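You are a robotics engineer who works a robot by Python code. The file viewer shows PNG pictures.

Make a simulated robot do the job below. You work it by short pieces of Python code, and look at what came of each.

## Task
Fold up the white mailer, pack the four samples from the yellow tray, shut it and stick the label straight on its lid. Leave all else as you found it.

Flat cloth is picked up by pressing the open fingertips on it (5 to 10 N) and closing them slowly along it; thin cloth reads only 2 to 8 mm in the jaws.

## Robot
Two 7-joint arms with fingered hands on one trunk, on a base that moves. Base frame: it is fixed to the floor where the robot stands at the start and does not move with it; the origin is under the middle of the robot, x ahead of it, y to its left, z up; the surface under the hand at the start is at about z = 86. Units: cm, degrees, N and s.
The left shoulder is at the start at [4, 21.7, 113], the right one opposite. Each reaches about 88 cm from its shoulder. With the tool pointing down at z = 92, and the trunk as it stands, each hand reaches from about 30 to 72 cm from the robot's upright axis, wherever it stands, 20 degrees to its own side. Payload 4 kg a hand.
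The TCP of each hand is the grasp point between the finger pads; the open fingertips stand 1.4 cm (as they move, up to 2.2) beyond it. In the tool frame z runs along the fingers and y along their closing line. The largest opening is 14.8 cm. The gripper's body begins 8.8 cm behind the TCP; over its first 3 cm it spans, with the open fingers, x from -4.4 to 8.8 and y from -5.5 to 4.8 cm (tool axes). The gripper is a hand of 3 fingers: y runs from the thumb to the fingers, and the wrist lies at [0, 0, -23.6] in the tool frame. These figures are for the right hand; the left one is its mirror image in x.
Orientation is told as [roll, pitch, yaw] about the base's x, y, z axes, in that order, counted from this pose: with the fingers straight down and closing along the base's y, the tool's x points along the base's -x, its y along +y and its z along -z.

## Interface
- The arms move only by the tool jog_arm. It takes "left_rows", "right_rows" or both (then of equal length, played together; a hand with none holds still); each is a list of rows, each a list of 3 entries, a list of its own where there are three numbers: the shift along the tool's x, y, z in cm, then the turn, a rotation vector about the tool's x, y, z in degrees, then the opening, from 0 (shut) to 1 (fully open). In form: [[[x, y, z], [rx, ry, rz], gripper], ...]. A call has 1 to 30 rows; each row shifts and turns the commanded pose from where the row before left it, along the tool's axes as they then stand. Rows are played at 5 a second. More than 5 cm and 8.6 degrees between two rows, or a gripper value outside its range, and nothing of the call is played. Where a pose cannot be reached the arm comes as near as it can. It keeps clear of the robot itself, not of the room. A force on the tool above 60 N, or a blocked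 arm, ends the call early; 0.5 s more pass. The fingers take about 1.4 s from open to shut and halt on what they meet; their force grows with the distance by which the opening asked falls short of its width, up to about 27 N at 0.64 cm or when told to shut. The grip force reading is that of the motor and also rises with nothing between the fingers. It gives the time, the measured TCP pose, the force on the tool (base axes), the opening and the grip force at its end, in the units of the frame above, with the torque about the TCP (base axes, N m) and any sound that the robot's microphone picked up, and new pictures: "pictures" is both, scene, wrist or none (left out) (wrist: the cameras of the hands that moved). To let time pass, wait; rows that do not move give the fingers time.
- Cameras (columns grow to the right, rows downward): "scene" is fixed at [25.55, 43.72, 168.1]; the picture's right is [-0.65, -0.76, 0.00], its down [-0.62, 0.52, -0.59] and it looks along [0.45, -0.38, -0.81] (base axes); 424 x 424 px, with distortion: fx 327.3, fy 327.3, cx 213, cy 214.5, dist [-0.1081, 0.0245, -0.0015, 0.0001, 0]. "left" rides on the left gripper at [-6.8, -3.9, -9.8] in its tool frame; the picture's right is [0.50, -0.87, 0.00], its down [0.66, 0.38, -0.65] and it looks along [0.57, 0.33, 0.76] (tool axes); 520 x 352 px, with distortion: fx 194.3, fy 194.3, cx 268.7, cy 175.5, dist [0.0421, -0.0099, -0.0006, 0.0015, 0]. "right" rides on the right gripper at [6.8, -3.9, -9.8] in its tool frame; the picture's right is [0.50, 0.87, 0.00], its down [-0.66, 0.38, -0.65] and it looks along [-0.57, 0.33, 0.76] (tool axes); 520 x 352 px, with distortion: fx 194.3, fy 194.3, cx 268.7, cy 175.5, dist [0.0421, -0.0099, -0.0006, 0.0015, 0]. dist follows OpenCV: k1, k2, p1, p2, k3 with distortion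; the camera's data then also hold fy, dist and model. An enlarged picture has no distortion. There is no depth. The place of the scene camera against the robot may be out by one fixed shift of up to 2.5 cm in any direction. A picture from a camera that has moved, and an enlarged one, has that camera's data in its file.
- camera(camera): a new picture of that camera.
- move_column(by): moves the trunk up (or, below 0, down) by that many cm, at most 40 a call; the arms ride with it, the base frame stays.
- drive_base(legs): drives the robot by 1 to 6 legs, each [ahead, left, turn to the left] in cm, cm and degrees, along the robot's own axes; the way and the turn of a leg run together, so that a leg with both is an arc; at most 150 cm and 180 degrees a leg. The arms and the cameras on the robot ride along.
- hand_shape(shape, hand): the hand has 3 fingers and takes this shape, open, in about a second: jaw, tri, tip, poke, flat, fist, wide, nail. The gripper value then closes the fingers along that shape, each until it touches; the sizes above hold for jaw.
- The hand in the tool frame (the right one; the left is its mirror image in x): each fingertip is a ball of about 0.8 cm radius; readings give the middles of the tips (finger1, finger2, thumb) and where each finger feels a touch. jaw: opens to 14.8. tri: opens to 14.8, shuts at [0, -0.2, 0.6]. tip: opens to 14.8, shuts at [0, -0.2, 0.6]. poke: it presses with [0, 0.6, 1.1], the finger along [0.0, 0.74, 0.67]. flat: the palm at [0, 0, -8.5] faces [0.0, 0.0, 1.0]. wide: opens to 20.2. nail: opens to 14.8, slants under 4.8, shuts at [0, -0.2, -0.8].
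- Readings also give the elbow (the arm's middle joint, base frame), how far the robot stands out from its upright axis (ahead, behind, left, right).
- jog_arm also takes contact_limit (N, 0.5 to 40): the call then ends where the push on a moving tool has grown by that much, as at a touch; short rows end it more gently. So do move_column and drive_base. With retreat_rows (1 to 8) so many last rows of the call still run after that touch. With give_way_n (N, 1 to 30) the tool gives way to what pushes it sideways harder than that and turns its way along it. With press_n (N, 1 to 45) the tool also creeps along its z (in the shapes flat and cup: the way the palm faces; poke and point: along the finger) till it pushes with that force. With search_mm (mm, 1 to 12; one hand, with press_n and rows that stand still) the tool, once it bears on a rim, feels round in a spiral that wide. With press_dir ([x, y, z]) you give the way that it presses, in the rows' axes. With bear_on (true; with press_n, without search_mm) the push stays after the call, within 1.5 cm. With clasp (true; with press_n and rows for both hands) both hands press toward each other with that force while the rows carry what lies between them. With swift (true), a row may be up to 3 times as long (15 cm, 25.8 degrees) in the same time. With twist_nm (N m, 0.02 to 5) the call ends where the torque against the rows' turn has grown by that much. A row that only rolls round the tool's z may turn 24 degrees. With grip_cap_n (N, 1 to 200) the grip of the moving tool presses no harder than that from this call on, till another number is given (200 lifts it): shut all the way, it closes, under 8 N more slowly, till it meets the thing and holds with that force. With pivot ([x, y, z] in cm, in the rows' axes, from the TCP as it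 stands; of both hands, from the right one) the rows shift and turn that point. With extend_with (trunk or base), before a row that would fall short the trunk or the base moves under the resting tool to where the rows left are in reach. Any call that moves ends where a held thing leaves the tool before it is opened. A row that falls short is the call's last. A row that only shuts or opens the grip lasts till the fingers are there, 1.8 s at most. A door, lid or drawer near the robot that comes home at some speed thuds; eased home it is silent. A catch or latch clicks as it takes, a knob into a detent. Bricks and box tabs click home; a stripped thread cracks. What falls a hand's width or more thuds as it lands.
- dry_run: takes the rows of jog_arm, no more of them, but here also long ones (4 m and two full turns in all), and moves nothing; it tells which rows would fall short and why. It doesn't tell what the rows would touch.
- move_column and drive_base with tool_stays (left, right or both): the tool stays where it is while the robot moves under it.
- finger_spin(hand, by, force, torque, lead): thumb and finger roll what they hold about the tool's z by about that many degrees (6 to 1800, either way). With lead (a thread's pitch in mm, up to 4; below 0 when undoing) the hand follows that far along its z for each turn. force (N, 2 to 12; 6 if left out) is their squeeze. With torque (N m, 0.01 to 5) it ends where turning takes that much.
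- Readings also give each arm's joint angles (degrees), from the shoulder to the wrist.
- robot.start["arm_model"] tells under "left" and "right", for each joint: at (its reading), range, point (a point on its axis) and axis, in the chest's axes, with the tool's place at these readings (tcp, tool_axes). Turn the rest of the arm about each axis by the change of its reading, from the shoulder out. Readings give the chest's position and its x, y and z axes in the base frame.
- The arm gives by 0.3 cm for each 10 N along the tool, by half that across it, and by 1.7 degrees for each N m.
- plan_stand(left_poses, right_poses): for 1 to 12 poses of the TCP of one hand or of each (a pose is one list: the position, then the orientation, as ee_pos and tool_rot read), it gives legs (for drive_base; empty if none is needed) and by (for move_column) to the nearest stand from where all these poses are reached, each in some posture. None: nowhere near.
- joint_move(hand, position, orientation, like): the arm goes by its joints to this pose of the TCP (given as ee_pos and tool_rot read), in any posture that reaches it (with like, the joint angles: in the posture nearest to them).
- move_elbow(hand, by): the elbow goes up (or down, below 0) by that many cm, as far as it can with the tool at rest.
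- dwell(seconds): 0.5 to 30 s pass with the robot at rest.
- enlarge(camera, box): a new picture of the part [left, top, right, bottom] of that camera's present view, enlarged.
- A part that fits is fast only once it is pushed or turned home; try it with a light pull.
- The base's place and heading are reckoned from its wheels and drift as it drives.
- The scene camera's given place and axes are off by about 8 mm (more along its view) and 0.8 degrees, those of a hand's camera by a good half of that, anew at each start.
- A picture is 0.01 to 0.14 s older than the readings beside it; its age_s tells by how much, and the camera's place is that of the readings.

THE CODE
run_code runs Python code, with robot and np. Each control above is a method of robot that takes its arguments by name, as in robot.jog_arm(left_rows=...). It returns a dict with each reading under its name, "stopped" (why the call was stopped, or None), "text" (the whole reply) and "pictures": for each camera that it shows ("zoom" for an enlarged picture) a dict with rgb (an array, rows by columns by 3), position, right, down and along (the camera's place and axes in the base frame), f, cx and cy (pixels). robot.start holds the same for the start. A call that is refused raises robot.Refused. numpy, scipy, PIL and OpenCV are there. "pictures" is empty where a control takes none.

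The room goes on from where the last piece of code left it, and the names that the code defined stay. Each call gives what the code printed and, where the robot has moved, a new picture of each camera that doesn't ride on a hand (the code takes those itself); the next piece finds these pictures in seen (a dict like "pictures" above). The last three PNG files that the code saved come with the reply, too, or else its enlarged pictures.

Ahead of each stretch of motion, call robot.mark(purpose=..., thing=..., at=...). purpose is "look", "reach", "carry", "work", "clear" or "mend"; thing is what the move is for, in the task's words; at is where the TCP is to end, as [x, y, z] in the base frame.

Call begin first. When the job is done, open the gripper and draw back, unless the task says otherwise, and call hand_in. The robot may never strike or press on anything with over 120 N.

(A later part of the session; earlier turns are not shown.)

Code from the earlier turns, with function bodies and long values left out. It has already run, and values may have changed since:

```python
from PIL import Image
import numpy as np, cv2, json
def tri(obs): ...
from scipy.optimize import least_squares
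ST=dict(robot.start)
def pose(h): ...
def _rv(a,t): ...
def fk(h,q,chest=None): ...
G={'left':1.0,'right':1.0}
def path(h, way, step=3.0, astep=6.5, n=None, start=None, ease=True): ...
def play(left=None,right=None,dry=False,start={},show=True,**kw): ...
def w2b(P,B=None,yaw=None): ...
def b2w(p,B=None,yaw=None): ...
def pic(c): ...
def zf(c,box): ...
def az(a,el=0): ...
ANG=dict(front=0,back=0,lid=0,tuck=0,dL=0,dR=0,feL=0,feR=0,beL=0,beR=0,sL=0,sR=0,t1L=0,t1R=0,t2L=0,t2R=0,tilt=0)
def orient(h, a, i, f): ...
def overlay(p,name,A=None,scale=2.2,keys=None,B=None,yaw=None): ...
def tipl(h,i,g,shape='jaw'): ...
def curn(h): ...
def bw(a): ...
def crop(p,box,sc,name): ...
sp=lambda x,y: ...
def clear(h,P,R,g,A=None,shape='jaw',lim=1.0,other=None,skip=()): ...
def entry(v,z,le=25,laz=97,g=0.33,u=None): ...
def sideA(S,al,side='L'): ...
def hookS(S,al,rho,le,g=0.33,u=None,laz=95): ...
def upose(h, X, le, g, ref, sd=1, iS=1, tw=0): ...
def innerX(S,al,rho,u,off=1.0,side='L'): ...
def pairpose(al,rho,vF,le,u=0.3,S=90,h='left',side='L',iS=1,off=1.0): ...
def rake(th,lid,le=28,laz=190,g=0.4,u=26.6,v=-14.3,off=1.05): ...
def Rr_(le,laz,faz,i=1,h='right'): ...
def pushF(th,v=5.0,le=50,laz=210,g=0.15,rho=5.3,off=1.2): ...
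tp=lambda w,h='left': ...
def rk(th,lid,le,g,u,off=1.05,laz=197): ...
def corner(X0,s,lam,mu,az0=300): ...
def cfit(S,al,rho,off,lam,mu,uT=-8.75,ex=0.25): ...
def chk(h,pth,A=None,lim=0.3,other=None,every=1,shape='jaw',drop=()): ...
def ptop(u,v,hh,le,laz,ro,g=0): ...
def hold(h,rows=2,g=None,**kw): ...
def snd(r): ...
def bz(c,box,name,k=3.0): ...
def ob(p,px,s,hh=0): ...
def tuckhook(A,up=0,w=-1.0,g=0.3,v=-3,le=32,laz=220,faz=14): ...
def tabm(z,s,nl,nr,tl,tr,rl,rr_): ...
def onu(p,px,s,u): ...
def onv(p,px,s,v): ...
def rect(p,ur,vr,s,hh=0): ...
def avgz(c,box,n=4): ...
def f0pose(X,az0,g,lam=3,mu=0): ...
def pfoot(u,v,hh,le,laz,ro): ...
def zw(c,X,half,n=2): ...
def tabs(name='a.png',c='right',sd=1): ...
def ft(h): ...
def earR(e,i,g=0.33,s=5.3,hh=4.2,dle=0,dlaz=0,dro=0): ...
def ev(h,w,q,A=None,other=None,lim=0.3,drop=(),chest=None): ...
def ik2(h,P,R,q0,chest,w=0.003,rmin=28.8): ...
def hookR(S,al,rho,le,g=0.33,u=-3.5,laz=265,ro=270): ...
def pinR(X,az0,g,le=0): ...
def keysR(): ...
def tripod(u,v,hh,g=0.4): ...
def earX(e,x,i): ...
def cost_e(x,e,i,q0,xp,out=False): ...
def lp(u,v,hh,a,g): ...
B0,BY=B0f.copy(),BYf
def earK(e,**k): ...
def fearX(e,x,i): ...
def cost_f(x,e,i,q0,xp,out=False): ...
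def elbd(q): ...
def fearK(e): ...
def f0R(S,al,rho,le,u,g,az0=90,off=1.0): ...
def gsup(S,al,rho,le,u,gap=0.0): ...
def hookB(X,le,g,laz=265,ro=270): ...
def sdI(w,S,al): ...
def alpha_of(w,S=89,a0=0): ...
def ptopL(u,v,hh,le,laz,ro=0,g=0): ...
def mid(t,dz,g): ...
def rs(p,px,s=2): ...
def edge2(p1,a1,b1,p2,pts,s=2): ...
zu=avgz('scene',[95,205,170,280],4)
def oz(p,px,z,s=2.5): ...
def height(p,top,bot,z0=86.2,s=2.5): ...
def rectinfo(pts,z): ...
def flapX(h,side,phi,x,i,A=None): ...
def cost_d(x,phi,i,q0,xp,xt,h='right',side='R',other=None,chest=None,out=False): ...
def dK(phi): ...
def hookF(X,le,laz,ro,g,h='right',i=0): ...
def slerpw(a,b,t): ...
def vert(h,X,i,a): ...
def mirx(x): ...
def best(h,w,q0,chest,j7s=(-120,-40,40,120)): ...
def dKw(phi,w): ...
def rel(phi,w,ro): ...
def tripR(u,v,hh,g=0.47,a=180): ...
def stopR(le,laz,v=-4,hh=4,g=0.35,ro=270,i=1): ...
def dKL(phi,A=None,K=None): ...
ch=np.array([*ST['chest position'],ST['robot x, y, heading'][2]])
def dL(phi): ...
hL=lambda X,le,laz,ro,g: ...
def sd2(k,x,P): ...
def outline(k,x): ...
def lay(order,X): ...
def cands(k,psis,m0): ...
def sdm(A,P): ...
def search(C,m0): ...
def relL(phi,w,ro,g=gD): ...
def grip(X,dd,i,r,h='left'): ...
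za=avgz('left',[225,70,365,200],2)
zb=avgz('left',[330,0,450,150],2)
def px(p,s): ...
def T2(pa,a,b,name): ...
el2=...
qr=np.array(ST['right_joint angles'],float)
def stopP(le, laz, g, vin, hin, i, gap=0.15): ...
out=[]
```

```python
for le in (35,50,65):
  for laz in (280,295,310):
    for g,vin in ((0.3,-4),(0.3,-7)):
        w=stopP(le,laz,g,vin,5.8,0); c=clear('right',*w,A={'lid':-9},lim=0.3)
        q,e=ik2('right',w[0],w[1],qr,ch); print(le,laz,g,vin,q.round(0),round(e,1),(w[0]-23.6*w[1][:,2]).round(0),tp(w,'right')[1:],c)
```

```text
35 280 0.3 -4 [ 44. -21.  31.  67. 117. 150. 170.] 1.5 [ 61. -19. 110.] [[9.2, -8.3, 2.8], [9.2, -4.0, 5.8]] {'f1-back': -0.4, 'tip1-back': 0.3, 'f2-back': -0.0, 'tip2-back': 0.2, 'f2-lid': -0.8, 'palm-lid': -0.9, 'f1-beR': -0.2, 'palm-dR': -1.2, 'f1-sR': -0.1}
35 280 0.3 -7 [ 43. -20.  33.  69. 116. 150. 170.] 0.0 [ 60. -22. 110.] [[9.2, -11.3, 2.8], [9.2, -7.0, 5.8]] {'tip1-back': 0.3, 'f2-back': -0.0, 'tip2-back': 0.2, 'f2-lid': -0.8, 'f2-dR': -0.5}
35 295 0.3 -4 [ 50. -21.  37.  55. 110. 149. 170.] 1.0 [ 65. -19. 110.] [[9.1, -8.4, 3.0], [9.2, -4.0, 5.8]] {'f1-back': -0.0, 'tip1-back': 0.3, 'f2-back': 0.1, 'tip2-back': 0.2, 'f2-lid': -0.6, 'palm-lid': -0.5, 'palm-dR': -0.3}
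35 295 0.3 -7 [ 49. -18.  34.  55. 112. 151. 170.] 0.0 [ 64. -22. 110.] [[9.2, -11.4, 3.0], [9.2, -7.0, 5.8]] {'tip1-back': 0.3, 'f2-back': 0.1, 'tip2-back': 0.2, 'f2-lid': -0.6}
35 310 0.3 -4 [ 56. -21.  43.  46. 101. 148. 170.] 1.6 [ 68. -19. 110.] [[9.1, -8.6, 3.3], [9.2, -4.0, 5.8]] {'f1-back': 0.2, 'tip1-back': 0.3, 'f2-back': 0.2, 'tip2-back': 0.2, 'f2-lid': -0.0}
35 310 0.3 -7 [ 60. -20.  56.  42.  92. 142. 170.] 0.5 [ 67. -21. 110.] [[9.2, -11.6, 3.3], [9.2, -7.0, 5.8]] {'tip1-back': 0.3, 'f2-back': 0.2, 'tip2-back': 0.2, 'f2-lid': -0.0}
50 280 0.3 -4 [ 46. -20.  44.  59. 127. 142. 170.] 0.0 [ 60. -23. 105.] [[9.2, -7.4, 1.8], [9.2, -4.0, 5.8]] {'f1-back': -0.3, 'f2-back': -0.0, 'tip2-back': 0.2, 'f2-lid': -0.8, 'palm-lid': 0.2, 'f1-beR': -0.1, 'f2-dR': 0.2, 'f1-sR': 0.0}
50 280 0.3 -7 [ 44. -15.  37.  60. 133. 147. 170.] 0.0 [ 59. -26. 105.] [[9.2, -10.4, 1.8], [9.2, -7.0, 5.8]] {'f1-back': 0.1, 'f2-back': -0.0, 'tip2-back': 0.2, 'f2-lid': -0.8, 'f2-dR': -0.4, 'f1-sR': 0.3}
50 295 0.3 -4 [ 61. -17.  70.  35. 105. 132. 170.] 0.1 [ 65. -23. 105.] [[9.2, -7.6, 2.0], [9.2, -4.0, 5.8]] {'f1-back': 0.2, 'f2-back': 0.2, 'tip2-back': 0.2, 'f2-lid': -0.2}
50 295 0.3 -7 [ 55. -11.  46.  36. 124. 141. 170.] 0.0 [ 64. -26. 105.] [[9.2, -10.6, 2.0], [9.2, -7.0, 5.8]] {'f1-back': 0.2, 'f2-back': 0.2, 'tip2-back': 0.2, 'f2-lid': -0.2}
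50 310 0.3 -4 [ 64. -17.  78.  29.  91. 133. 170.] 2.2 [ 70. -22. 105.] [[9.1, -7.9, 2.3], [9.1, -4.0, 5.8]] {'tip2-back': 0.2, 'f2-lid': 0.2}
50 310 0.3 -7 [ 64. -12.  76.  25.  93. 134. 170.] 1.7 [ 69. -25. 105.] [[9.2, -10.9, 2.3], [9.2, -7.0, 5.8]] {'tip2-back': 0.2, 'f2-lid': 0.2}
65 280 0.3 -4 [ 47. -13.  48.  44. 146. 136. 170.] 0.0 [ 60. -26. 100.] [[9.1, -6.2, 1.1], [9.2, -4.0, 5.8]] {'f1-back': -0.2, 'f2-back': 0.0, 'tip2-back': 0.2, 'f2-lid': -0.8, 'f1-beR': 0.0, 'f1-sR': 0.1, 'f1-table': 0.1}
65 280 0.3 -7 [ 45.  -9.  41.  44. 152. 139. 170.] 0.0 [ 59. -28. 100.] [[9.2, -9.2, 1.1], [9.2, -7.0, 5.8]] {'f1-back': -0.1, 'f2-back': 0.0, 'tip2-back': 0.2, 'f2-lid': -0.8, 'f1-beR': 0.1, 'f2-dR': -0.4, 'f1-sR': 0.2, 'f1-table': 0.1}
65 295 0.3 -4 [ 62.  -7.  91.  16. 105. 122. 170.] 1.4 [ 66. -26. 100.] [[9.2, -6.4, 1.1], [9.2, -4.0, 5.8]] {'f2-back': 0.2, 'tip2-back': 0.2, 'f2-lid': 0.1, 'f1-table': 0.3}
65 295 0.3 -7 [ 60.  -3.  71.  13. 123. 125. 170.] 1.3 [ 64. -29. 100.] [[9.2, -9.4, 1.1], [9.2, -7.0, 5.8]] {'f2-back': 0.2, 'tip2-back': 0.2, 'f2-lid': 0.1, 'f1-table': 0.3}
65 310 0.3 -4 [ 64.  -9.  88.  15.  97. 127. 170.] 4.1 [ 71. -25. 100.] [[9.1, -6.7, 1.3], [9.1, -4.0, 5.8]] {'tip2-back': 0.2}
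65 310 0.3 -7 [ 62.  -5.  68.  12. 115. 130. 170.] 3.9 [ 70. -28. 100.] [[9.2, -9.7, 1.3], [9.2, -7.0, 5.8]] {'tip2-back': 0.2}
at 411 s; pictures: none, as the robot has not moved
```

```python
for i in (1,2):
  for le,laz,g,vin,hin in ((48,296,0.22,-3.5,4.8),(42,300,0.25,-3.5,5.0),(45,300,0.3,-4.5,5.3)):
    w=stopP(le,laz,g,vin,hin,i); c=clear('right',*w,A={'lid':-9},lim=0.5)
    q,e=best('right',w,qr,ch); print(i,le,laz,g,vin,q.round(0),round(e,1),fk('right',q,ch)[2][3].round(0),(w[0]-23.6*w[1][:,2]).round(0),tp(w,'right'),c)
print(ST['right_joint angles'],tp((*pose('right'),0.46),'right'))
```

```text
1 48 296 0.22 -3.5 [ 52. -10.  22.  34. 152. 132.  68.] 0.0 [ 40. -13. 111.] [ 66. -22. 105.] [[9.2, -3.5, 4.8], [12.6, -4.1, 2.5], [9.1, -6.5, 1.8]] {'f0-back': -0.0, 'tip0-back': 0.3, 'f2-back': 0.1, 'tip2-back': 0.3, 'f0-lid': -0.2}
1 42 300 0.25 -3.5 [ 53. -11.  19.  36. 147. 134.  71.] 0.0 [ 40. -12. 112.] [ 67. -20. 107.] [[9.2, -3.5, 5.0], [12.9, -4.5, 2.5], [9.2, -7.1, 2.2]] {'f0-back': 0.0, 'tip0-back': 0.3, 'f2-back': 0.1, 'tip2-back': 0.3, 'f0-lid': -0.1}
1 45 300 0.3 -4.5 [ 55.  -8.  18.  30. 153. 131.  69.] 0.0 [ 40. -14. 112.] [ 66. -22. 106.] [[9.1, -4.5, 5.3], [13.4, -5.4, 2.4], [9.1, -8.5, 1.9]] {'f0-back': 0.2, 'tip0-back': 0.3, 'f2-back': 0.2, 'tip2-back': 0.3, 'f0-lid': 0.0}
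2 48 296 0.22 -3.5 [ 52.  -9.  17.  34. 159. 130. -50.] 0.0 [ 40. -13. 111.] [ 66. -22. 105.] [[9.1, -6.5, 1.8], [9.2, -3.5, 4.8], [12.6, -4.1, 2.5]] {'f0-back': 0.1, 'tip0-back': 0.3, 'f1-back': -0.0, 'tip1-back': 0.3, 'f1-lid': -0.2}
2 42 300 0.25 -3.5 [ 52. -10.  13.  36. 154. 133. -47.] 0.0 [ 40. -12. 111.] [ 67. -20. 107.] [[9.2, -7.1, 2.2], [9.2, -3.5, 5.0], [12.9, -4.5, 2.5]] {'f0-back': 0.1, 'tip0-back': 0.3, 'f1-back': 0.0, 'tip1-back': 0.3, 'f1-lid': -0.1}
2 45 300 0.3 -4.5 [ 54.  -7.  13.  30. 159. 130. -48.] 0.0 [ 40. -14. 112.] [ 66. -22. 106.] [[9.1, -8.5, 1.9], [9.1, -4.5, 5.3], [13.4, -5.4, 2.4]] {'f0-back': 0.2, 'tip0-back': 0.3, 'f1-back': 0.2, 'tip1-back': 0.3, 'f1-lid': 0.0}
[34.4, -4.9, -45.7, 87.9, 137.9, 152.9, 81.7] [[-4.9, 0.6, 0.8], [2.3, 0.5, 0.8], [-1.3, -5.7, 0.8]]
at 411 s; pictures: none, as the robot has not moved
```

```python
wS=stopP(45,300,0.3,-4.5,5.3,1,gap=0.5)
PR,RR=pose('right'); stR=(PR-[0,0,1.25],RR,0.46)
def rp(t,u,v,hh,g): return b2w([u,v,hh]),slerpw((PR,RR,0),wS,t)[1],g
print(w2b(wS[0]))
wayR=[(PR+[0,0,4.5],RR,0.44),rp(0.03,-2.8,-3,10.2,0.36),rp(0.15,-4.2,-10,11.2,0.3),rp(0.35,-3,-17.5,10,0.3),rp(0.55,4,-19,7.5,0.3),rp(0.75,12,-16,5,0.3),rp(0.92,13,-10,4,0.3),wS]
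pR=path('right',wayR,start=stR,step=3.0); print(len(pR)); q=qr
for i,w in enumerate(pR):
    q,e=ik2('right',w[0],w[1],q,ch); print(i,q.round(0),round(e,2),fk('right',q,ch)[2][3].round(0),(w[0]-23.6*w[1][:,2]).round(0),{k:v for k,v in clear('right',*w,lim=0.7).items() if k.split('-')[1] not in('base',)})
r=play(right=pR,dry=True)
```

```text
[11.12 -6.49  3.61]
22
0 [ 34.  -5. -46.  88. 138. 153.  82.] 0.0 [ 32. -10. 103.] [ 55.   4. 112.] {'tip0-table': 0.5, 'tip1-table': 0.5, 'tip2-table': 0.6}
1 [ 37.  -4. -48.  89. 139. 157.  82.] 0.0 [ 33. -11. 103.] [ 55.   4. 113.] {}
2 [ 40.  -3. -50.  91. 140. 161.  82.] 0.0 [ 34. -12. 105.] [ 55.   4. 115.] {}
3 [ 44.  -1. -54.  93. 146. 162.  87.] 0.0 [ 36. -14. 106.] [ 55.   4. 117.] {}
4 [ 48.   2. -57.  97. 154. 162.  94.] 0.0 [ 37. -16. 108.] [ 54.   3. 119.] {}
5 [ 50.   5. -58. 101. 159. 162.  98.] 0.0 [ 37. -18. 109.] [ 53.   2. 120.] {}
6 [ 48.   9. -56. 107. 162. 162.  99.] 0.27 [ 35. -20. 108.] [ 52.  -1. 121.] {}
7 [ 45.  14. -52. 112. 162. 162.  98.] 1.04 [ 33. -22. 107.] [ 50.  -4. 121.] {}
8 [ 40.  18. -46. 115. 162. 162.  94.] 1.57 [ 30. -24. 106.] [ 50.  -9. 121.] {'f1-dR': 0.2}
9 [ 35.  21. -38. 116. 162. 162.  89.] 1.98 [ 27. -25. 104.] [ 49. -13. 120.] {}
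10 [ 32.  21. -30. 114. 162. 162.  83.] 2.25 [ 25. -26. 103.] [ 49. -17. 119.] {}
11 [ 32.  20. -25. 104. 162. 162.  76.] 1.86 [ 26. -25. 103.] [ 51. -21. 117.] {}
12 [ 36.  16. -21.  90. 162. 162.  69.] 0.84 [ 29. -24. 104.] [ 55. -24. 115.] {}
13 [ 40.  13. -18.  78. 162. 160.  65.] 0.01 [ 31. -23. 106.] [ 58. -25. 114.] {}
14 [ 44.   9. -14.  65. 162. 154.  64.] 0.0 [ 34. -21. 107.] [ 61. -26. 113.] {}
15 [ 49.   5.  -8.  52. 162. 147.  63.] 0.0 [ 36. -20. 109.] [ 63. -27. 111.] {}
16 [ 53.   2.  -2.  39. 162. 139.  64.] 0.0 [ 39. -19. 112.] [ 65. -28. 110.] {}
17 [ 58.  -1.   5.  27. 162. 130.  67.] 0.01 [ 40. -18. 114.] [ 66. -27. 109.] {}
18 [ 63.  -2.  12.  15. 162. 120.  71.] 0.02 [ 42. -18. 117.] [ 67. -26. 108.] {}
19 [ 63.  -3.  15.  13. 162. 118.  72.] 0.02 [ 42. -17. 117.] [ 67. -25. 108.] {}
20 [ 60.  -5.  14.  19. 162. 122.  73.] 0.0 [ 42. -16. 115.] [ 67. -24. 107.] {}
21 [ 56.  -6.  13.  26. 161. 127.  73.] 0.0 [ 41. -15. 113.] [ 67. -22. 106.] {'f0-back': 0.5, 'tip0-back': 0.6, 'f2-back': 0.6, 'tip2-back': 0.7, 'f0-lid': 0.4}
right hand would fall short: row 9, 10 (row 9: joint 5, 6 at its end (1 is at the shoulder); short by 0.9 cm and 1.0 degrees; another posture of the arm reaches the last pose; with extend_with the robot looks for a place from which the rows are in reach)
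right fingertips at the last pose, as now bent (base frame): [[63.7, -3.3, 90.7], [67.8, -6.1, 87.3], [61.4, -7.7, 86.4]]
at 411 s; pictures: scene
```

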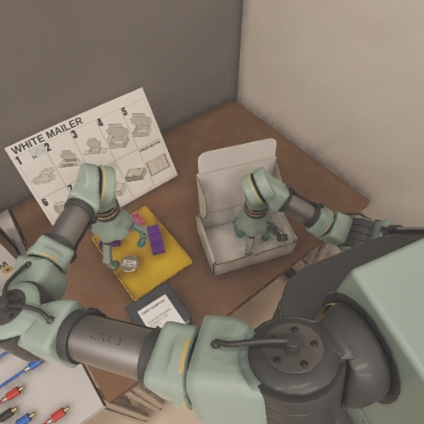

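```python
def hp(h,X,le,laz,i,f,g): return b2w(X),orient(h,bw(az(laz,90-le)),i,bw(az(f))),g
wayR=[(PR+[0,0,4.5],RR,0.44),hp('right',[-2.4,-3,10.2],6,200,1,28,0.36),hp('right',[-3.4,-10,11.2],18,215,1,22,0.3),hp('right',[-2,-17.3,9.5],24,235,1,15,0.3),hp('right',[5,-18.3,6.5],30,260,1,8,0.3),hp('right',[12,-15.5,4.6],35,283,1,2,0.3),hp('right',[12.6,-10,3.9],41,295,1,0,0.3),wS]
pR=path('right',wayR,start=stR,step=3.0); print(len(pR)); q=qr
for i,w in enumerate(pR):
    q,e=ik2('right',w[0],w[1],q,ch); print(i,q.round(0),round(e,2),fk('right',q,ch)[2][3].round(0),(w[0]-23.6*w[1][:,2]).round(0),{k:v for k,v in clear('right',*w,lim=0.7).items() if k.split('-')[1] not in('base',)})
wT1=grip([71.15,34.17,89.6],262,1,4.1)
pL=path('left',[wT1],n=10)
r=play(left=pL,right=pR,dry=True)
```

```text
22
0 [ 34.  -5. -46.  87. 138. 153.  82.] 0.0 [ 32. -10. 102.] [ 55.   4. 111.] {'tip0-table': 0.4, 'tip1-table': 0.5, 'tip2-table': 0.5}
1 [ 37.  -4. -48.  89. 139. 157.  82.] 0.0 [ 33. -11. 103.] [ 55.   4. 113.] {}
2 [ 40.  -3. -50.  91. 140. 161.  82.] 0.0 [ 34. -12. 104.] [ 55.   4. 115.] {}
3 [ 43.  -1. -53.  94. 144. 162.  86.] 0.0 [ 35. -13. 106.] [ 55.   4. 117.] {}
4 [ 46.   2. -56. 100. 149. 162.  93.] 0.0 [ 36. -16. 107.] [ 53.   3. 119.] {}
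5 [ 46.   5. -58. 107. 150. 162.  98.] 0.01 [ 36. -17. 107.] [ 51.   2. 120.] {}
6 [ 43.   9. -55. 115. 149. 162. 100.] 0.0 [ 33. -19. 106.] [ 48.  -0. 120.] {}
7 [ 39.  14. -51. 123. 148. 160. 101.] 0.0 [ 30. -22. 104.] [ 44.  -3. 120.] {}
8 [ 33.  17. -43. 128. 149. 156. 100.] 0.0 [ 27. -23. 102.] [ 42.  -7. 120.] {}
9 [ 26.  19. -32. 129. 154. 152.  98.] 0.0 [ 23. -23. 101.] [ 41. -12. 119.] {}
10 [ 20.  18. -21. 128. 159. 147.  95.] 0.0 [ 20. -22.  99.] [ 40. -16. 117.] {}
11 [ 19.  15. -12. 120. 162. 147.  89.] 0.0 [ 20. -21.  99.] [ 42. -20. 116.] {}
12 [ 22.  10.  -5. 109. 162. 147.  82.] 0.0 [ 23. -19.  99.] [ 46. -23. 114.] {}
13 [ 26.   7.  -2.  98. 162. 146.  79.] 0.0 [ 26. -18. 100.] [ 50. -25. 113.] {}
14 [ 32.   5.  -1.  85. 162. 145.  77.] 0.0 [ 29. -18. 102.] [ 54. -26. 112.] {}
15 [ 38.   3.   1.  72. 162. 142.  75.] 0.0 [ 32. -18. 104.] [ 58. -27. 111.] {}
16 [ 43.   2.   3.  60. 162. 140.  73.] 0.0 [ 35. -18. 107.] [ 61. -28. 110.] {}
17 [ 47.  -1.   5.  49. 162. 136.  73.] 0.0 [ 37. -17. 109.] [ 63. -27. 109.] {}
18 [ 51.  -3.   7.  41. 162. 133.  73.] 0.0 [ 39. -16. 110.] [ 65. -26. 108.] {}
19 [ 53.  -4.   9.  36. 162. 131.  73.] 0.0 [ 39. -16. 111.] [ 66. -25. 108.] {}
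20 [ 54.  -5.  10.  31. 162. 129.  73.] 0.0 [ 40. -15. 112.] [ 66. -24. 107.] {}
21 [ 56.  -6.  12.  26. 162. 127.  73.] 0.0 [ 41. -15. 113.] [ 67. -22. 106.] {'f0-back': 0.5, 'tip0-back': 0.6, 'f2-back': 0.6, 'tip2-back': 0.7, 'f0-lid': 0.4}
every row is in reach
left fingertips at the last pose, as now bent (base frame): [[67.6, 37.0, 89.2], [70.4, 29.8, 89.2], [75.1, 35.8, 89.2]]
right fingertips at the last pose, as now bent (base frame): [[63.7, -3.3, 90.8], [67.8, -6.1, 87.4], [61.4, -7.7, 86.4]]
at 411 s; pictures: scene
```

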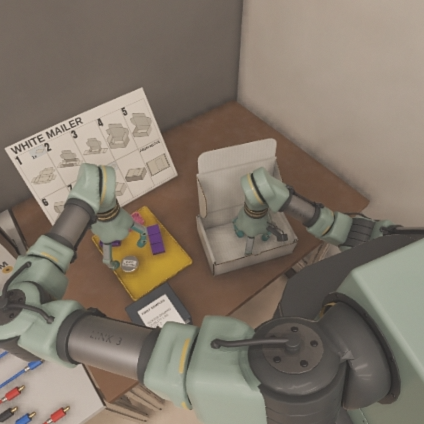

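```python
pL=path('left',[wT1],n=len(pR))
robot.mark(purpose='reach',thing='pellets tin (sample); right hand goes behind the white mailer to steady it',at=[71.15,34.17,88.0])
r=play(left=pL,right=pR,start={'right':stR[:2]}); print(ft('right'))
z=zf('scene',[160,90,360,290]); overlay(z,'o.png'); pr=pic('right'); overlay(pr,'r.png',scale=2); pl=pic('left'); Image.fromarray(pl['rgb']).resize((1040,704),Image.LANCZOS).save('l.png')
```

```text
t 416.2 stopped: None
  left [70.93, 34.09, 89.75] [0.4, -0.2, 111.7] F [0.8, 0.0, 0.3] gap 6.61 grip 0.0 q [56.3, 54.5, -70.2, 89.0, -138.5, 97.8, 43.1] elbow [51.11, 53.74, 118.72]
  right [64.96, -5.86, 89.89] [32.0, 34.3, -34.6] F [0.8, -0.7, -0.4] gap 4.46 grip 0.0 q [56.1, -9.2, 25.1, 29.6, 145.2, 132.9, 66.1] elbow [40.83, -13.28, 112.78]
  > left joints allow a turn about the tool's z of: [230.0, -140.0]
  > right joints allow a turn about the tool's z of: [110.0, -240.0]
  > stops so far: 3
[[ 9.78 -4.36  5.36]
 [13.94 -5.23  2.42]
 [ 9.77 -8.25  1.97]]
at 416 s; pictures: scene, o.png, r.png, l.png
```

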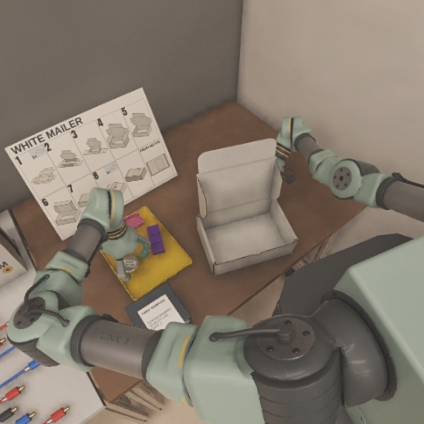

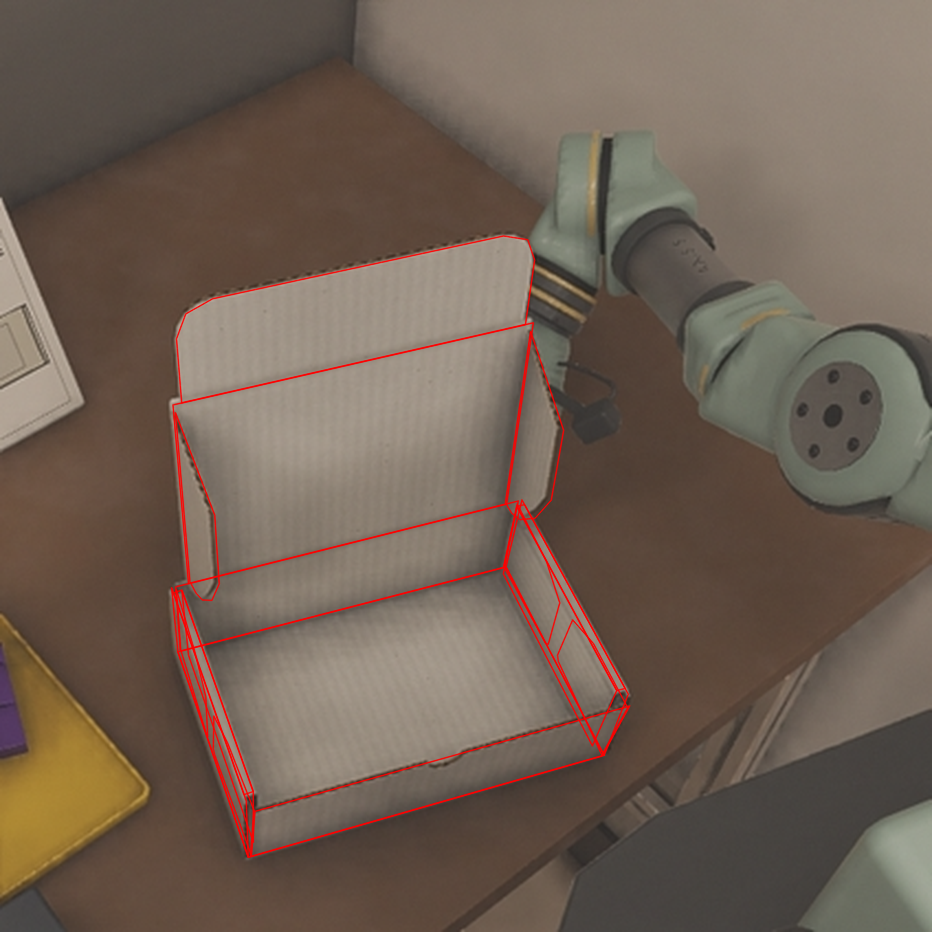

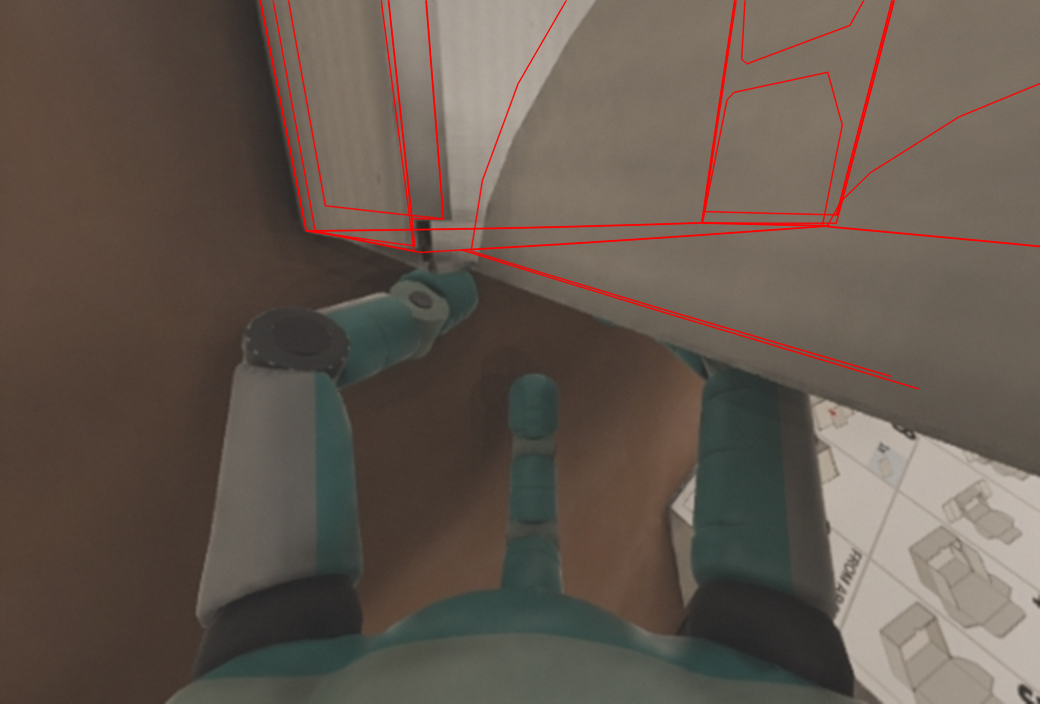

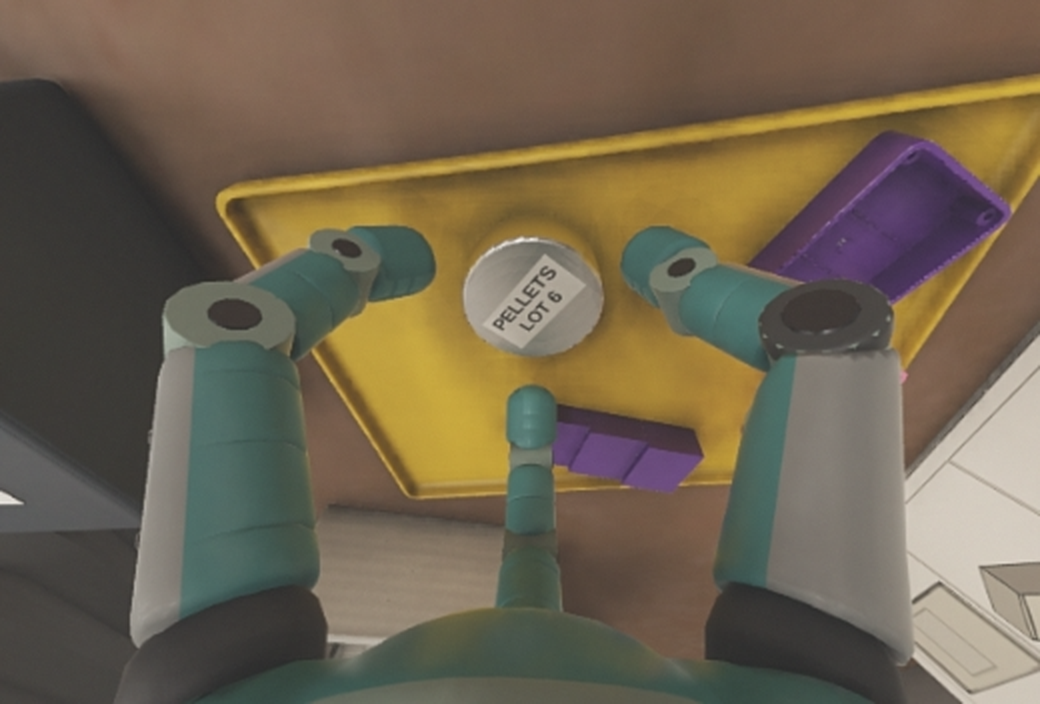

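```python
def down(w,step=0.6,lim=4):
    r=play(left=path('left',[w],step=step),contact_limit=lim); return r
def tipsW(h='left'):
    P,R=pose(h); return np.array([P+R@np.array(t) for t in ST[h+'_fingertips']]).round(2)
r=down(grip([71.15,34.17,87.92],262,1,3.9)); print(tipsW())
if not r['stopped']:
    r=hold('left',rows=5,g=0.2,grip_cap_n=9); print(tipsW())
pl=pic('left'); Image.fromarray(pl['rgb']).resize((1040,704),Image.LANCZOS).save('l.png')
```

```text
t 417.6 stopped: None
  left [71.21, 34.27, 87.98] [-0.1, 0.1, 112.4] F [0.0, -0.5, 0.8] gap 6.23 grip 0.1 q [54.4, 53.7, -69.8, 87.2, -138.9, 95.2, 43.8] elbow [50.85, 53.65, 117.77]
  > left joints allow a turn about the tool's z of: [230.0, -140.0]
  > stops so far: 3
[[68.02 36.65 87.39]
 [70.66 30.3  87.36]
 [74.84 35.74 87.42]]
t 419.4 stopped: None
  left [71.2, 34.28, 87.97] [-0.1, 0.1, 112.4] F [0.0, -0.4, -0.3] gap 4.4 grip 9.3 q [54.4, 53.7, -69.8, 87.3, -138.9, 95.2, 43.9] elbow [51.02, 53.49, 117.55]
  > left_mean force: [-0.08, -0.09, 0.29]
  > left_touch: [[-2.18, 1.17, 0.57], [2.25, 1.23, 0.62], [0.12, -2.41, 0.58]]
  > right_mean force: [0.15, 0.14, -0.14]
  > left joints allow a turn about the tool's z of: [230.0, -140.0]
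  > stops so far: 3
[[68.78 36.24 87.38]
 [70.84 31.27 87.36]
 [73.94 35.38 87.38]]
at 419 s; pictures: scene, l.png
```

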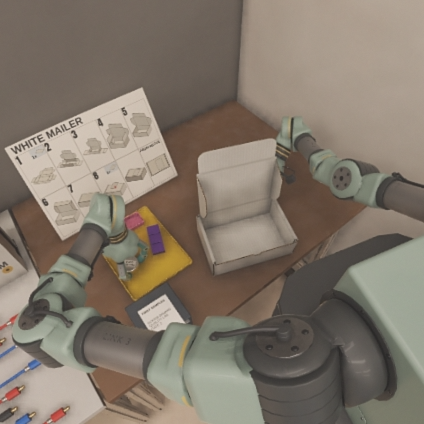

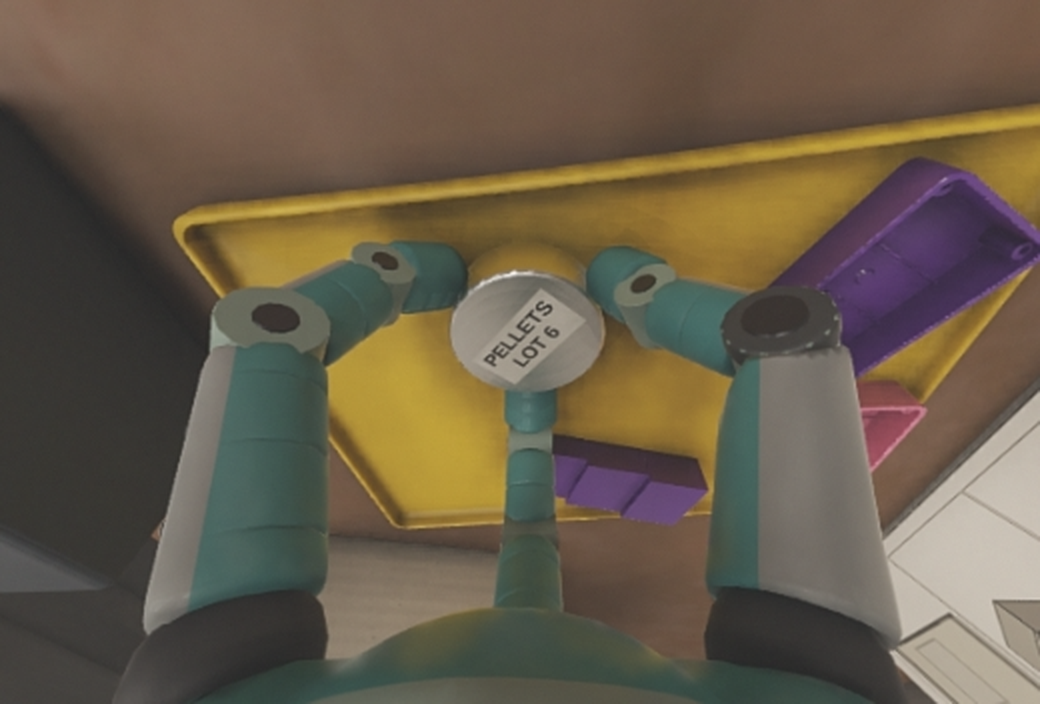

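```python
def gb(u,v,hh,dd,g,i=1): return b2w([u,v,hh]),orient('left',[0,0,1.],i,bw(az(dd))),g
def show(h,pth,geff=None,lim=0.6,drop=('base','table','tray'),every=3,A=None):
    q=np.array(ST[h+'_joint angles'],float); o=curn('right' if h=='left' else 'left')
    for i,w in enumerate(pth):
        q,e=ik2(h,w[0],w[1],q,ch); c={k:v for k,v in clear(h,w[0],w[1],w[2] if geff is None else geff,lim=lim,other=o,A=A).items() if k.split('-')[1] not in drop}
        if c or e>0.1 or i%every==0 or i==len(pth)-1: print(i,w2b(w[0]).round(1),q.round(0),round(e,2),c)
P,R=pose('left'); g=0.2
way=[(P+[0,0,3.0],R,g),gb(-1.5,25,10.5,280,g),gb(-4.4,14.5,11.8,273,g),gb(-3.6,7.4,11.0,270,g),gb(-1.1,5.7,8.0,270,g),gb(-0.8,5.7,2.9,270,g)]
pth=path('left',way,step=3.0); show('left',pth,0.3); print(clear('left',*gb(-0.8,5.7,1.8,270,0.39),lim=1.0))
r=play(left=pth,dry=True)
```

```text
0 [ 1.6 33.1  3.4] [  56.   54.  -70.   87. -138.   97.   43.] 0.0 {}
3 [ 0.9 31.3  7.5] [  60.   56.  -71.   94. -139.  103.   44.] 0.0 {}
6 [-1.8 24.1 10.7] [  63.   54.  -72.  108. -142.  110.   52.] 0.0 {}
9 [-4.4 15.3 11.8] [  65.   45.  -75.  118. -146.  117.   60.] 0.0 {}
12 [-3.5  7.2 10.9] [  66.   33.  -78.  114. -149.  119.   64.] 0.0 {'f2-dL': 0.2}
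15 [-0.9  5.7  6.2] [  62.   29.  -80.  104. -151.  113.   62.] 0.0 {}
17 [-0.8  5.7  2.9] [  59.   28.  -80.  101. -153.  109.   61.] 0.0 {}
{'tip0-base': 0.4, 'tip1-base': 0.4, 'tip2-base': 0.4, 'palm-dL': 0.7, 'tip0-table': 0.6, 'tip1-table': 0.6, 'tip2-table': 0.6}
every row is in reach
left fingertips at the last pose, as now bent (base frame): [[56.6, 12.5, 88.4], [57.2, 7.1, 88.4], [61.2, 10.3, 88.4]]
at 419 s; pictures: scene
```

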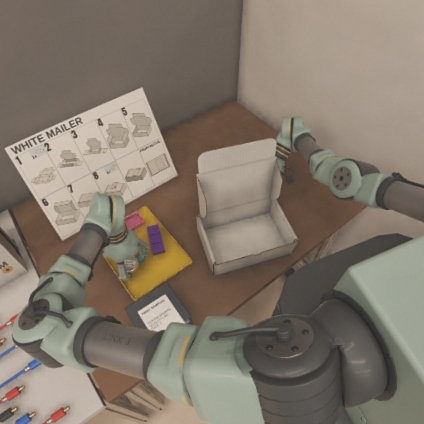

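```python
way=[(P+[0,0,3.0],R,g),gb(-1.5,25,10.5,280,g),gb(-4.7,14.5,11.8,273,g),gb(-4.2,6.6,11.0,270,g),gb(-1.4,5.5,8.0,270,g),gb(-0.9,5.7,2.8,270,g)]
pth=path('left',way,step=3.0); show('left',pth,0.3,every=30)
robot.mark(purpose='carry',thing='pellets tin (sample) into the white mailer',at=b2w([-0.9,5.7,1.8]).round(1).tolist())
r=play(left=pth)
if not r['stopped']:
    r=down(gb(-0.9,5.7,1.55,270,g),step=0.3,lim=2.5); print(w2b(pose('left')[0]))
pl=pic('left'); Image.fromarray(pl['rgb']).resize((1040,704),Image.LANCZOS).save('l.png')
```

```text
0 [ 1.6 33.1  3.5] [  56.   54.  -70.   87. -138.   97.   43.] 0.0 {}
17 [-0.9  5.7  2.8] [  58.   28.  -80.  101. -153.  109.   62.] 0.0 {}
t 423.6 stopped: None
  left [58.3, 9.88, 88.84] [-0.2, 0.0, 96.9] F [0.3, -0.2, 0.4] gap 4.48 grip 8.8 q [62.3, 28.1, -85.2, 102.5, -149.2, 105.2, 66.2] elbow [56.32, 38.01, 115.57]
  > left_touch: [[-2.24, 1.19, 0.58], [2.17, 1.19, 0.52], [0.21, -2.4, 0.66]]
  > left joints allow a turn about the tool's z of: [270.0, -120.0]
  > stops so far: 3
t 425.3 stopped: None
  left [58.33, 10.1, 87.97] [-0.3, 0.0, 97.4] F [0.0, -0.1, 0.0] gap 4.48 grip 9.7 q [61.1, 28.4, -85.4, 102.0, -150.0, 104.1, 66.8] elbow [55.91, 38.19, 114.91]
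  > left_touch: [[-2.11, 1.23, 0.64], [2.19, 1.18, 0.51], [0.08, -2.44, 0.56]]
  > left joints allow a turn about the tool's z of: [270.0, -120.0]
  > stops so far: 3
[-0.9   5.8   1.79]
at 425 s; pictures: scene, l.png
```

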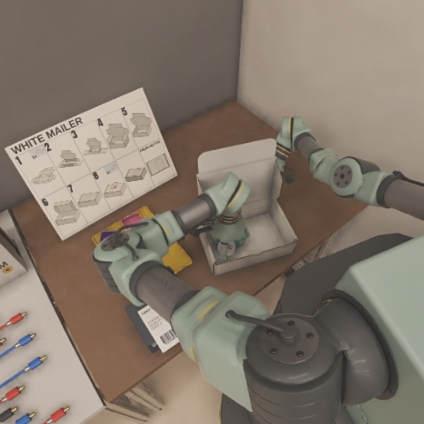

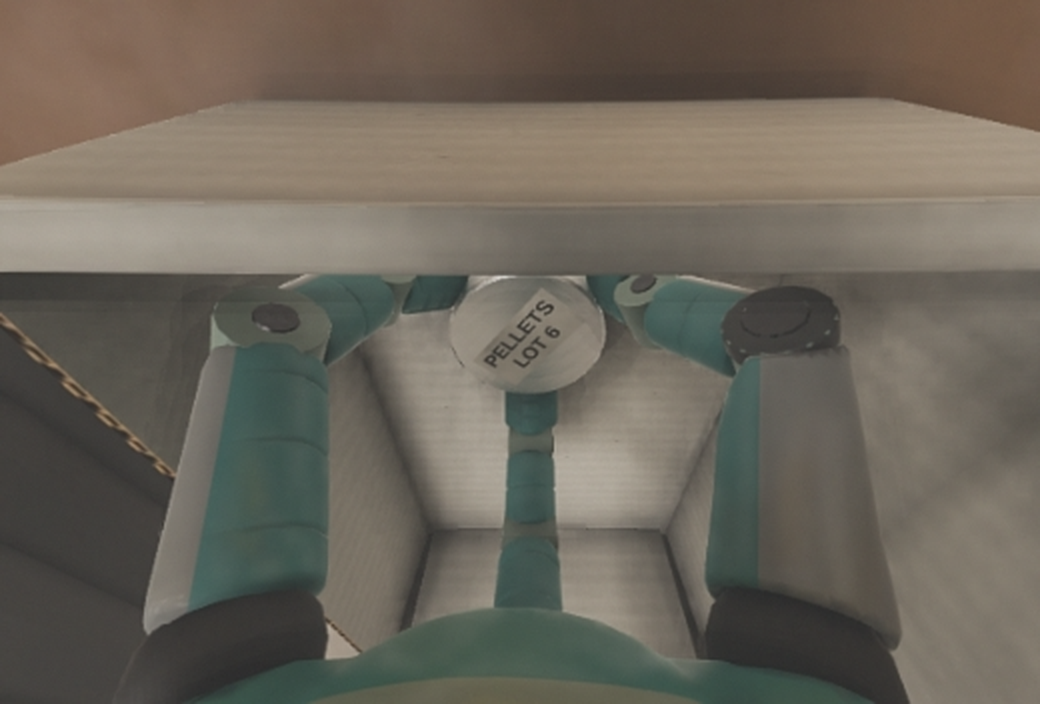

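```python
P,R=pose('left'); g=0.39
SC_=np.array([73.42,23.93,0]); ax=az(-23); nn=az(-113)
wSt=lambda z,r:grip(SC_+ax*(-0.6)-nn*1.12+[0,0,z],-113,1,r)
robot.mark(purpose='clear',thing='pellets tin (sample) in the white mailer',at=b2w([-1.4,5.5,8]).round(1).tolist())
r=play(left=[(P,R,g)]*2,show=False)
way=[gb(-0.9,5.7,4.0,270,g),gb(-1.5,5.5,8.0,270,g),gb(-4.4,6.4,10.6,270,g),gb(-5.0,14.5,11.0,270,g),gb(-1.5,21.5,9.5,270,0.42),wSt(91.5,4.0)]
pth=path('left',way,step=3.2); show('left',pth,every=30)
robot.mark(purpose='reach',thing='step block (sample) in the yellow tray',at=wSt(87.85,4)[0].round(1).tolist())
r=play(left=pth)
pl=pic('left'); Image.fromarray(pl['rgb']).resize((1040,704),Image.LANCZOS).save('l.png'); z=zf('scene',[160,90,360,290]); overlay(z,'o.png')
```

```text
0 [-0.9  5.7  3.4] [  62.   28.  -85.  102. -148.  105.   66.] 0.0 {}
14 [ 7.1 25.5  5.3] [  67.   43.  -81.   81. -134.   97.   34.] 0.0 {}
t 430.4 stopped: None
  left [73.36, 25.24, 91.31] [0.5, 0.0, 97.0] F [0.2, -0.5, 0.3] gap 6.34 grip 0.2 q [67.8, 43.4, -81.8, 82.0, -134.1, 96.7, 34.8] elbow [55.55, 46.71, 120.42]
  > left joints allow a turn about the tool's z of: [210.0, -150.0]
  > stops so far: 3
at 430 s; pictures: scene, l.png, o.png
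```

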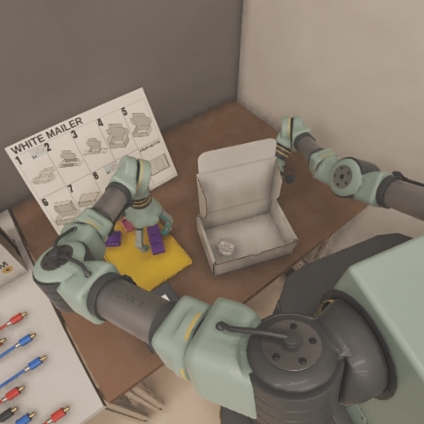

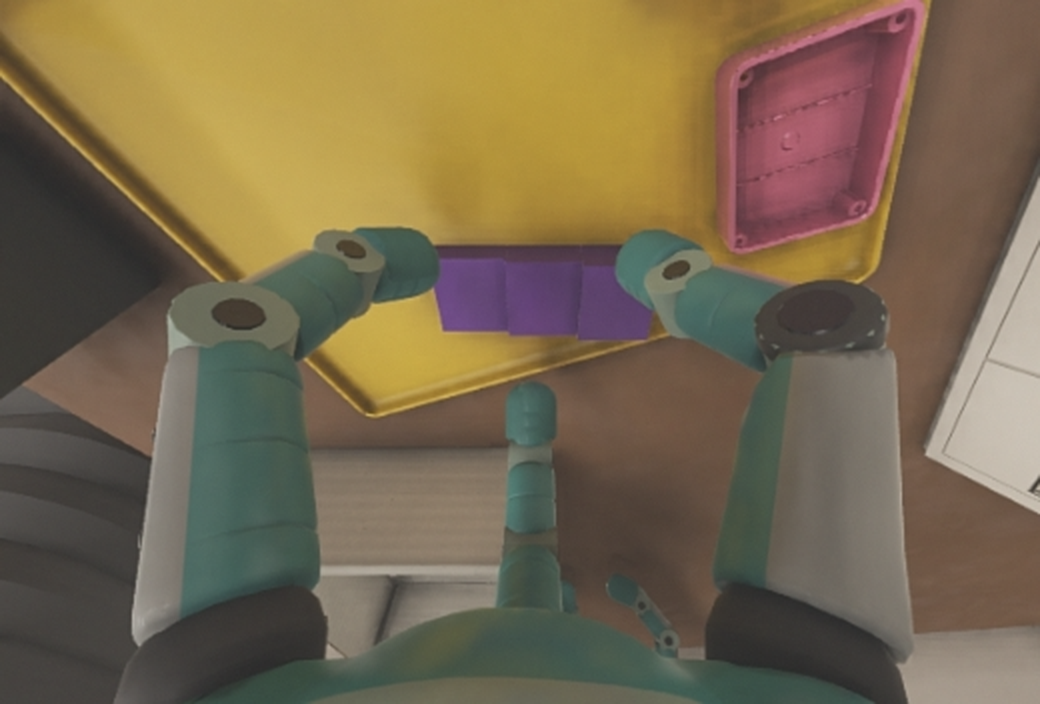

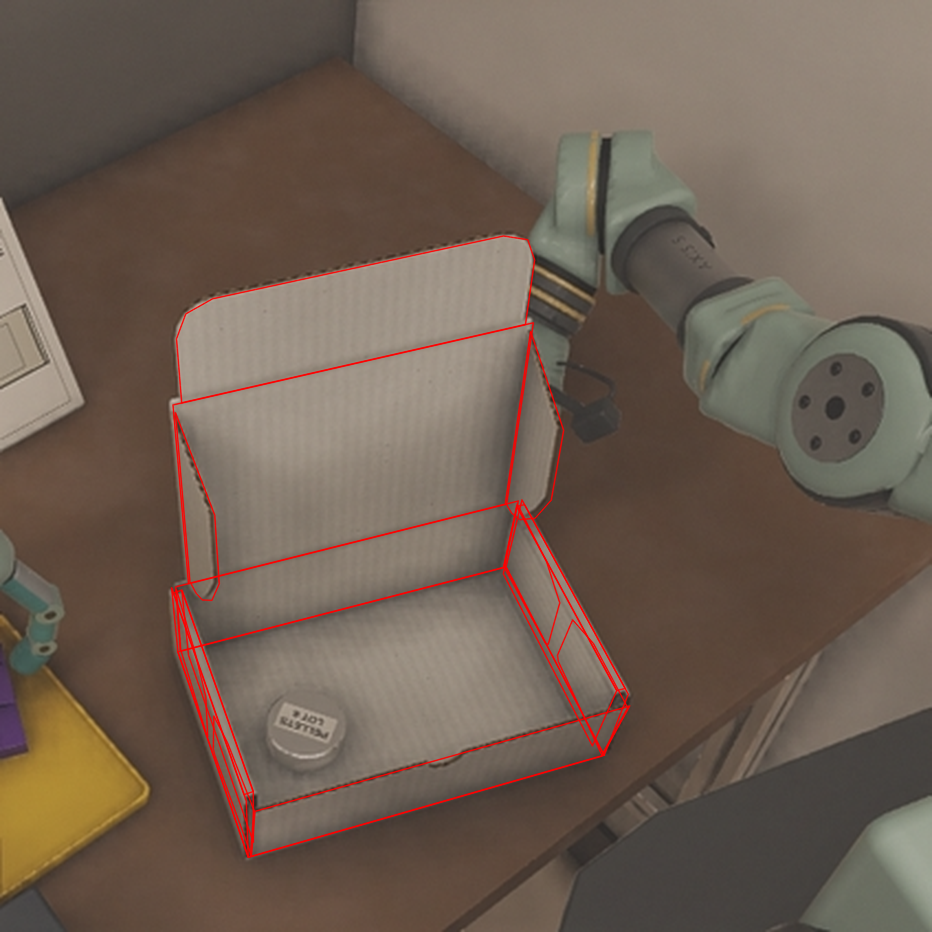

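```python
print('rim',[oz(pl,p,87.15,2).round(2) for p in((400,412),(520,380),(640,345))])
loc=lambda X:np.array([(X-SC_)@ax,(X-SC_)@nn]).round(2)
print('step',[loc(oz(pl,p,zz,2)) for p,zz in(((443,330),87.3),((578,339),87.85),((646,339),87.85),((440,246),86.15),((615,246),86.15))])
print('rim in block axes',[loc(oz(pl,p,87.15,2)) for p in((400,412),(520,380),(640,345))])
for a,b in(((746,77),(478,560)),((900,18),(667,512))): X,e=tri([(pl,px(a,2)),(zb,px(b,2))]); print('pink hole',X.round(2),np.round(e,2))
for a,b in(((746,77),(467,343)),((900,18),(392,229)),((857,208),(602,121)),((741,241),(680,233))): X,e=tri([(pl,px(a,2)),(zu,px(b,2.5))]); print('pink hole/scene',X.round(2),np.round(e,2))
print(tipsW(),[loc(t) for t in tipsW()]); pl_step=pl
```

```text
rim [array([63.26, 20.25, 87.15]), array([70.39, 19.91, 87.15]), array([76.55, 19.81, 87.15])]
step [array([-4.58,  1.57]), array([1.49, 1.65]), array([4.47, 1.65]), array([-4.34, -1.92]), array([ 2.91, -1.91])]
rim in block axes [array([-7.92,  7.36]), array([-1.22,  4.88]), array([4.49, 2.57])]
pink hole [81.5  28.77 87.73] [0.05 0.05]
pink hole [84.97 28.57 88.05] [0.03 0.03]
pink hole/scene [81.93 28.44 86.69] [0.05 0.05]
pink hole/scene [86.7  27.78 85.26] [0.02 0.02]
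pink hole/scene [84.96 23.03 87.06] [0.09 0.09]
pink hole/scene [81.22 23.38 87.1 ] [0.06 0.06]
[[70.84 28.47 90.76]
 [71.75 21.55 90.77]
 [77.38 25.79 90.7 ]] [array([-4.15, -3.17]), array([-0.61,  2.84]), array([ 2.92, -3.26])]
at 430 s; pictures: none, as the robot has not moved
```

```python
SC_=SC_-nn*0.14
r=down(wSt(87.82,4.0),step=0.7); print(tipsW())
if not r['stopped']:
    r=hold('left',rows=5,g=0.1,grip_cap_n=9); print(tipsW(),[loc(t) for t in tipsW()])
pl=pic('left'); Image.fromarray(pl['rgb']).resize((1040,704),Image.LANCZOS).save('l.png')
```

```text
t 432.8 stopped: stopped in row 7 (left hand): the force on the tool changed by as much as was asked; the commanded pose now lies on the row's line, as far along as the tool got
  left [73.46, 25.3, 87.85] [-0.1, 0.0, 97.0] F [0.4, -0.9, -0.1] gap 6.42 grip 0.0 q [64.2, 42.1, -81.6, 79.1, -135.0, 92.4, 35.5] elbow [55.15, 46.26, 118.62]
  > left_touch: [[-3.61, 1.85, 1.49], -, -]
  > left joints allow a turn about the tool's z of: [220.0, -150.0]
  > stops so far: 3
  > stopped in row 7 (left hand): the force on the tool changed by as much as was asked; the commanded pose now lies on the row's line, as far along as the tool got
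[[70.95 28.53 87.28]
 [71.93 21.55 87.27]
 [77.48 25.85 87.29]]
at 433 s; pictures: scene, l.png
```

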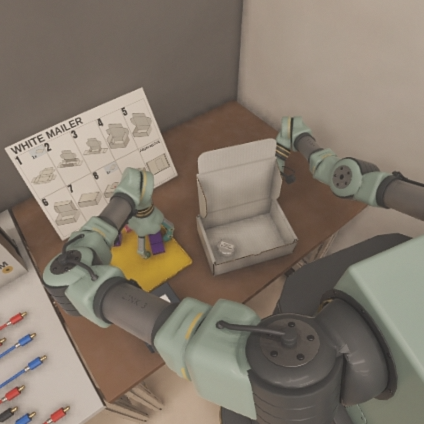

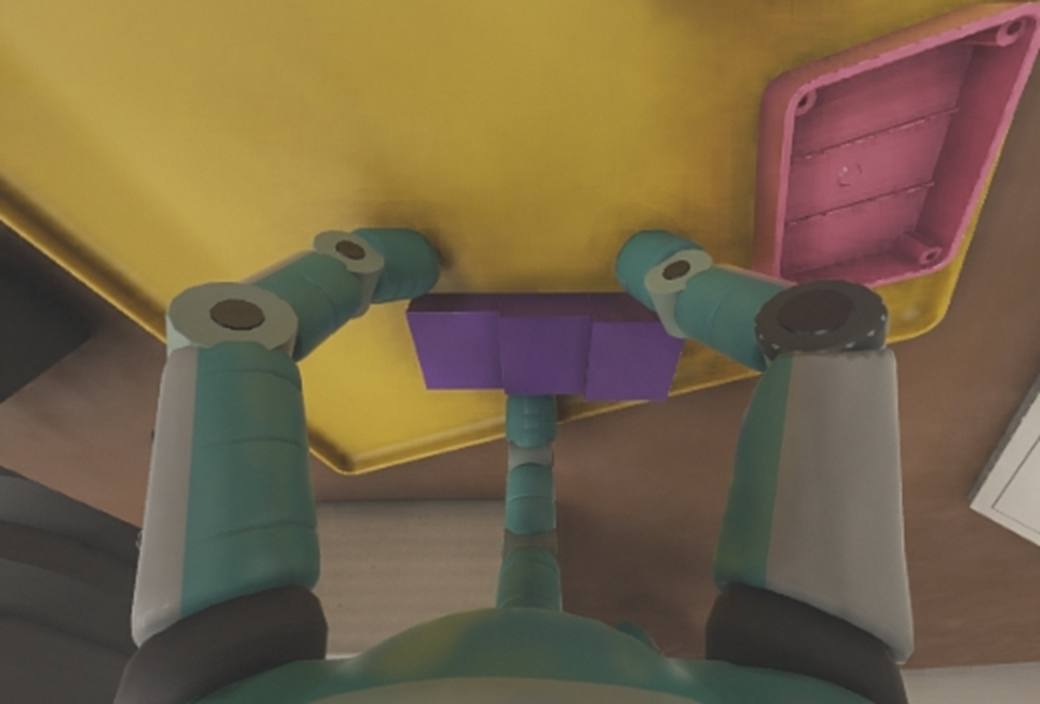

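```python
P,R=pose('left'); g0=G['left']
r=play(left=[(P+[0,0,0.12],R,g0)]+[(P+[0,0,0.12],R,0.1)]*5,grip_cap_n=9); print(tipsW(),[loc(t) for t in tipsW()])
pl=pic('left'); Image.fromarray(pl['rgb']).resize((1040,704),Image.LANCZOS).save('l.png')
```

```text
t 434.6 stopped: None
  left [73.29, 25.3, 87.98] [-0.2, 0.1, 97.0] F [-0.7, 0.1, 0.6] gap 3.82 grip 9.3 q [64.2, 42.2, -81.5, 79.4, -135.0, 92.3, 35.7] elbow [55.09, 46.22, 118.85]
  > left_mean force: [-0.25, 0.12, 0.15]
  > left_touch: [[-1.42, 1.1, 0.42], [2.51, 1.61, 0.65], [0.57, -2.01, 0.43]]
  > right_mean force: [-0.02, -0.11, -0.28]
  > left joints allow a turn about the tool's z of: [220.0, -150.0]
  > stops so far: 3
[[72.3  27.11 87.53]
 [71.77 22.07 87.38]
 [75.58 25.56 87.57]] [array([-2.27, -2.35]), array([-0.79,  2.5 ]), array([ 1.35, -2.2 ])]
at 435 s; pictures: scene, l.png
```

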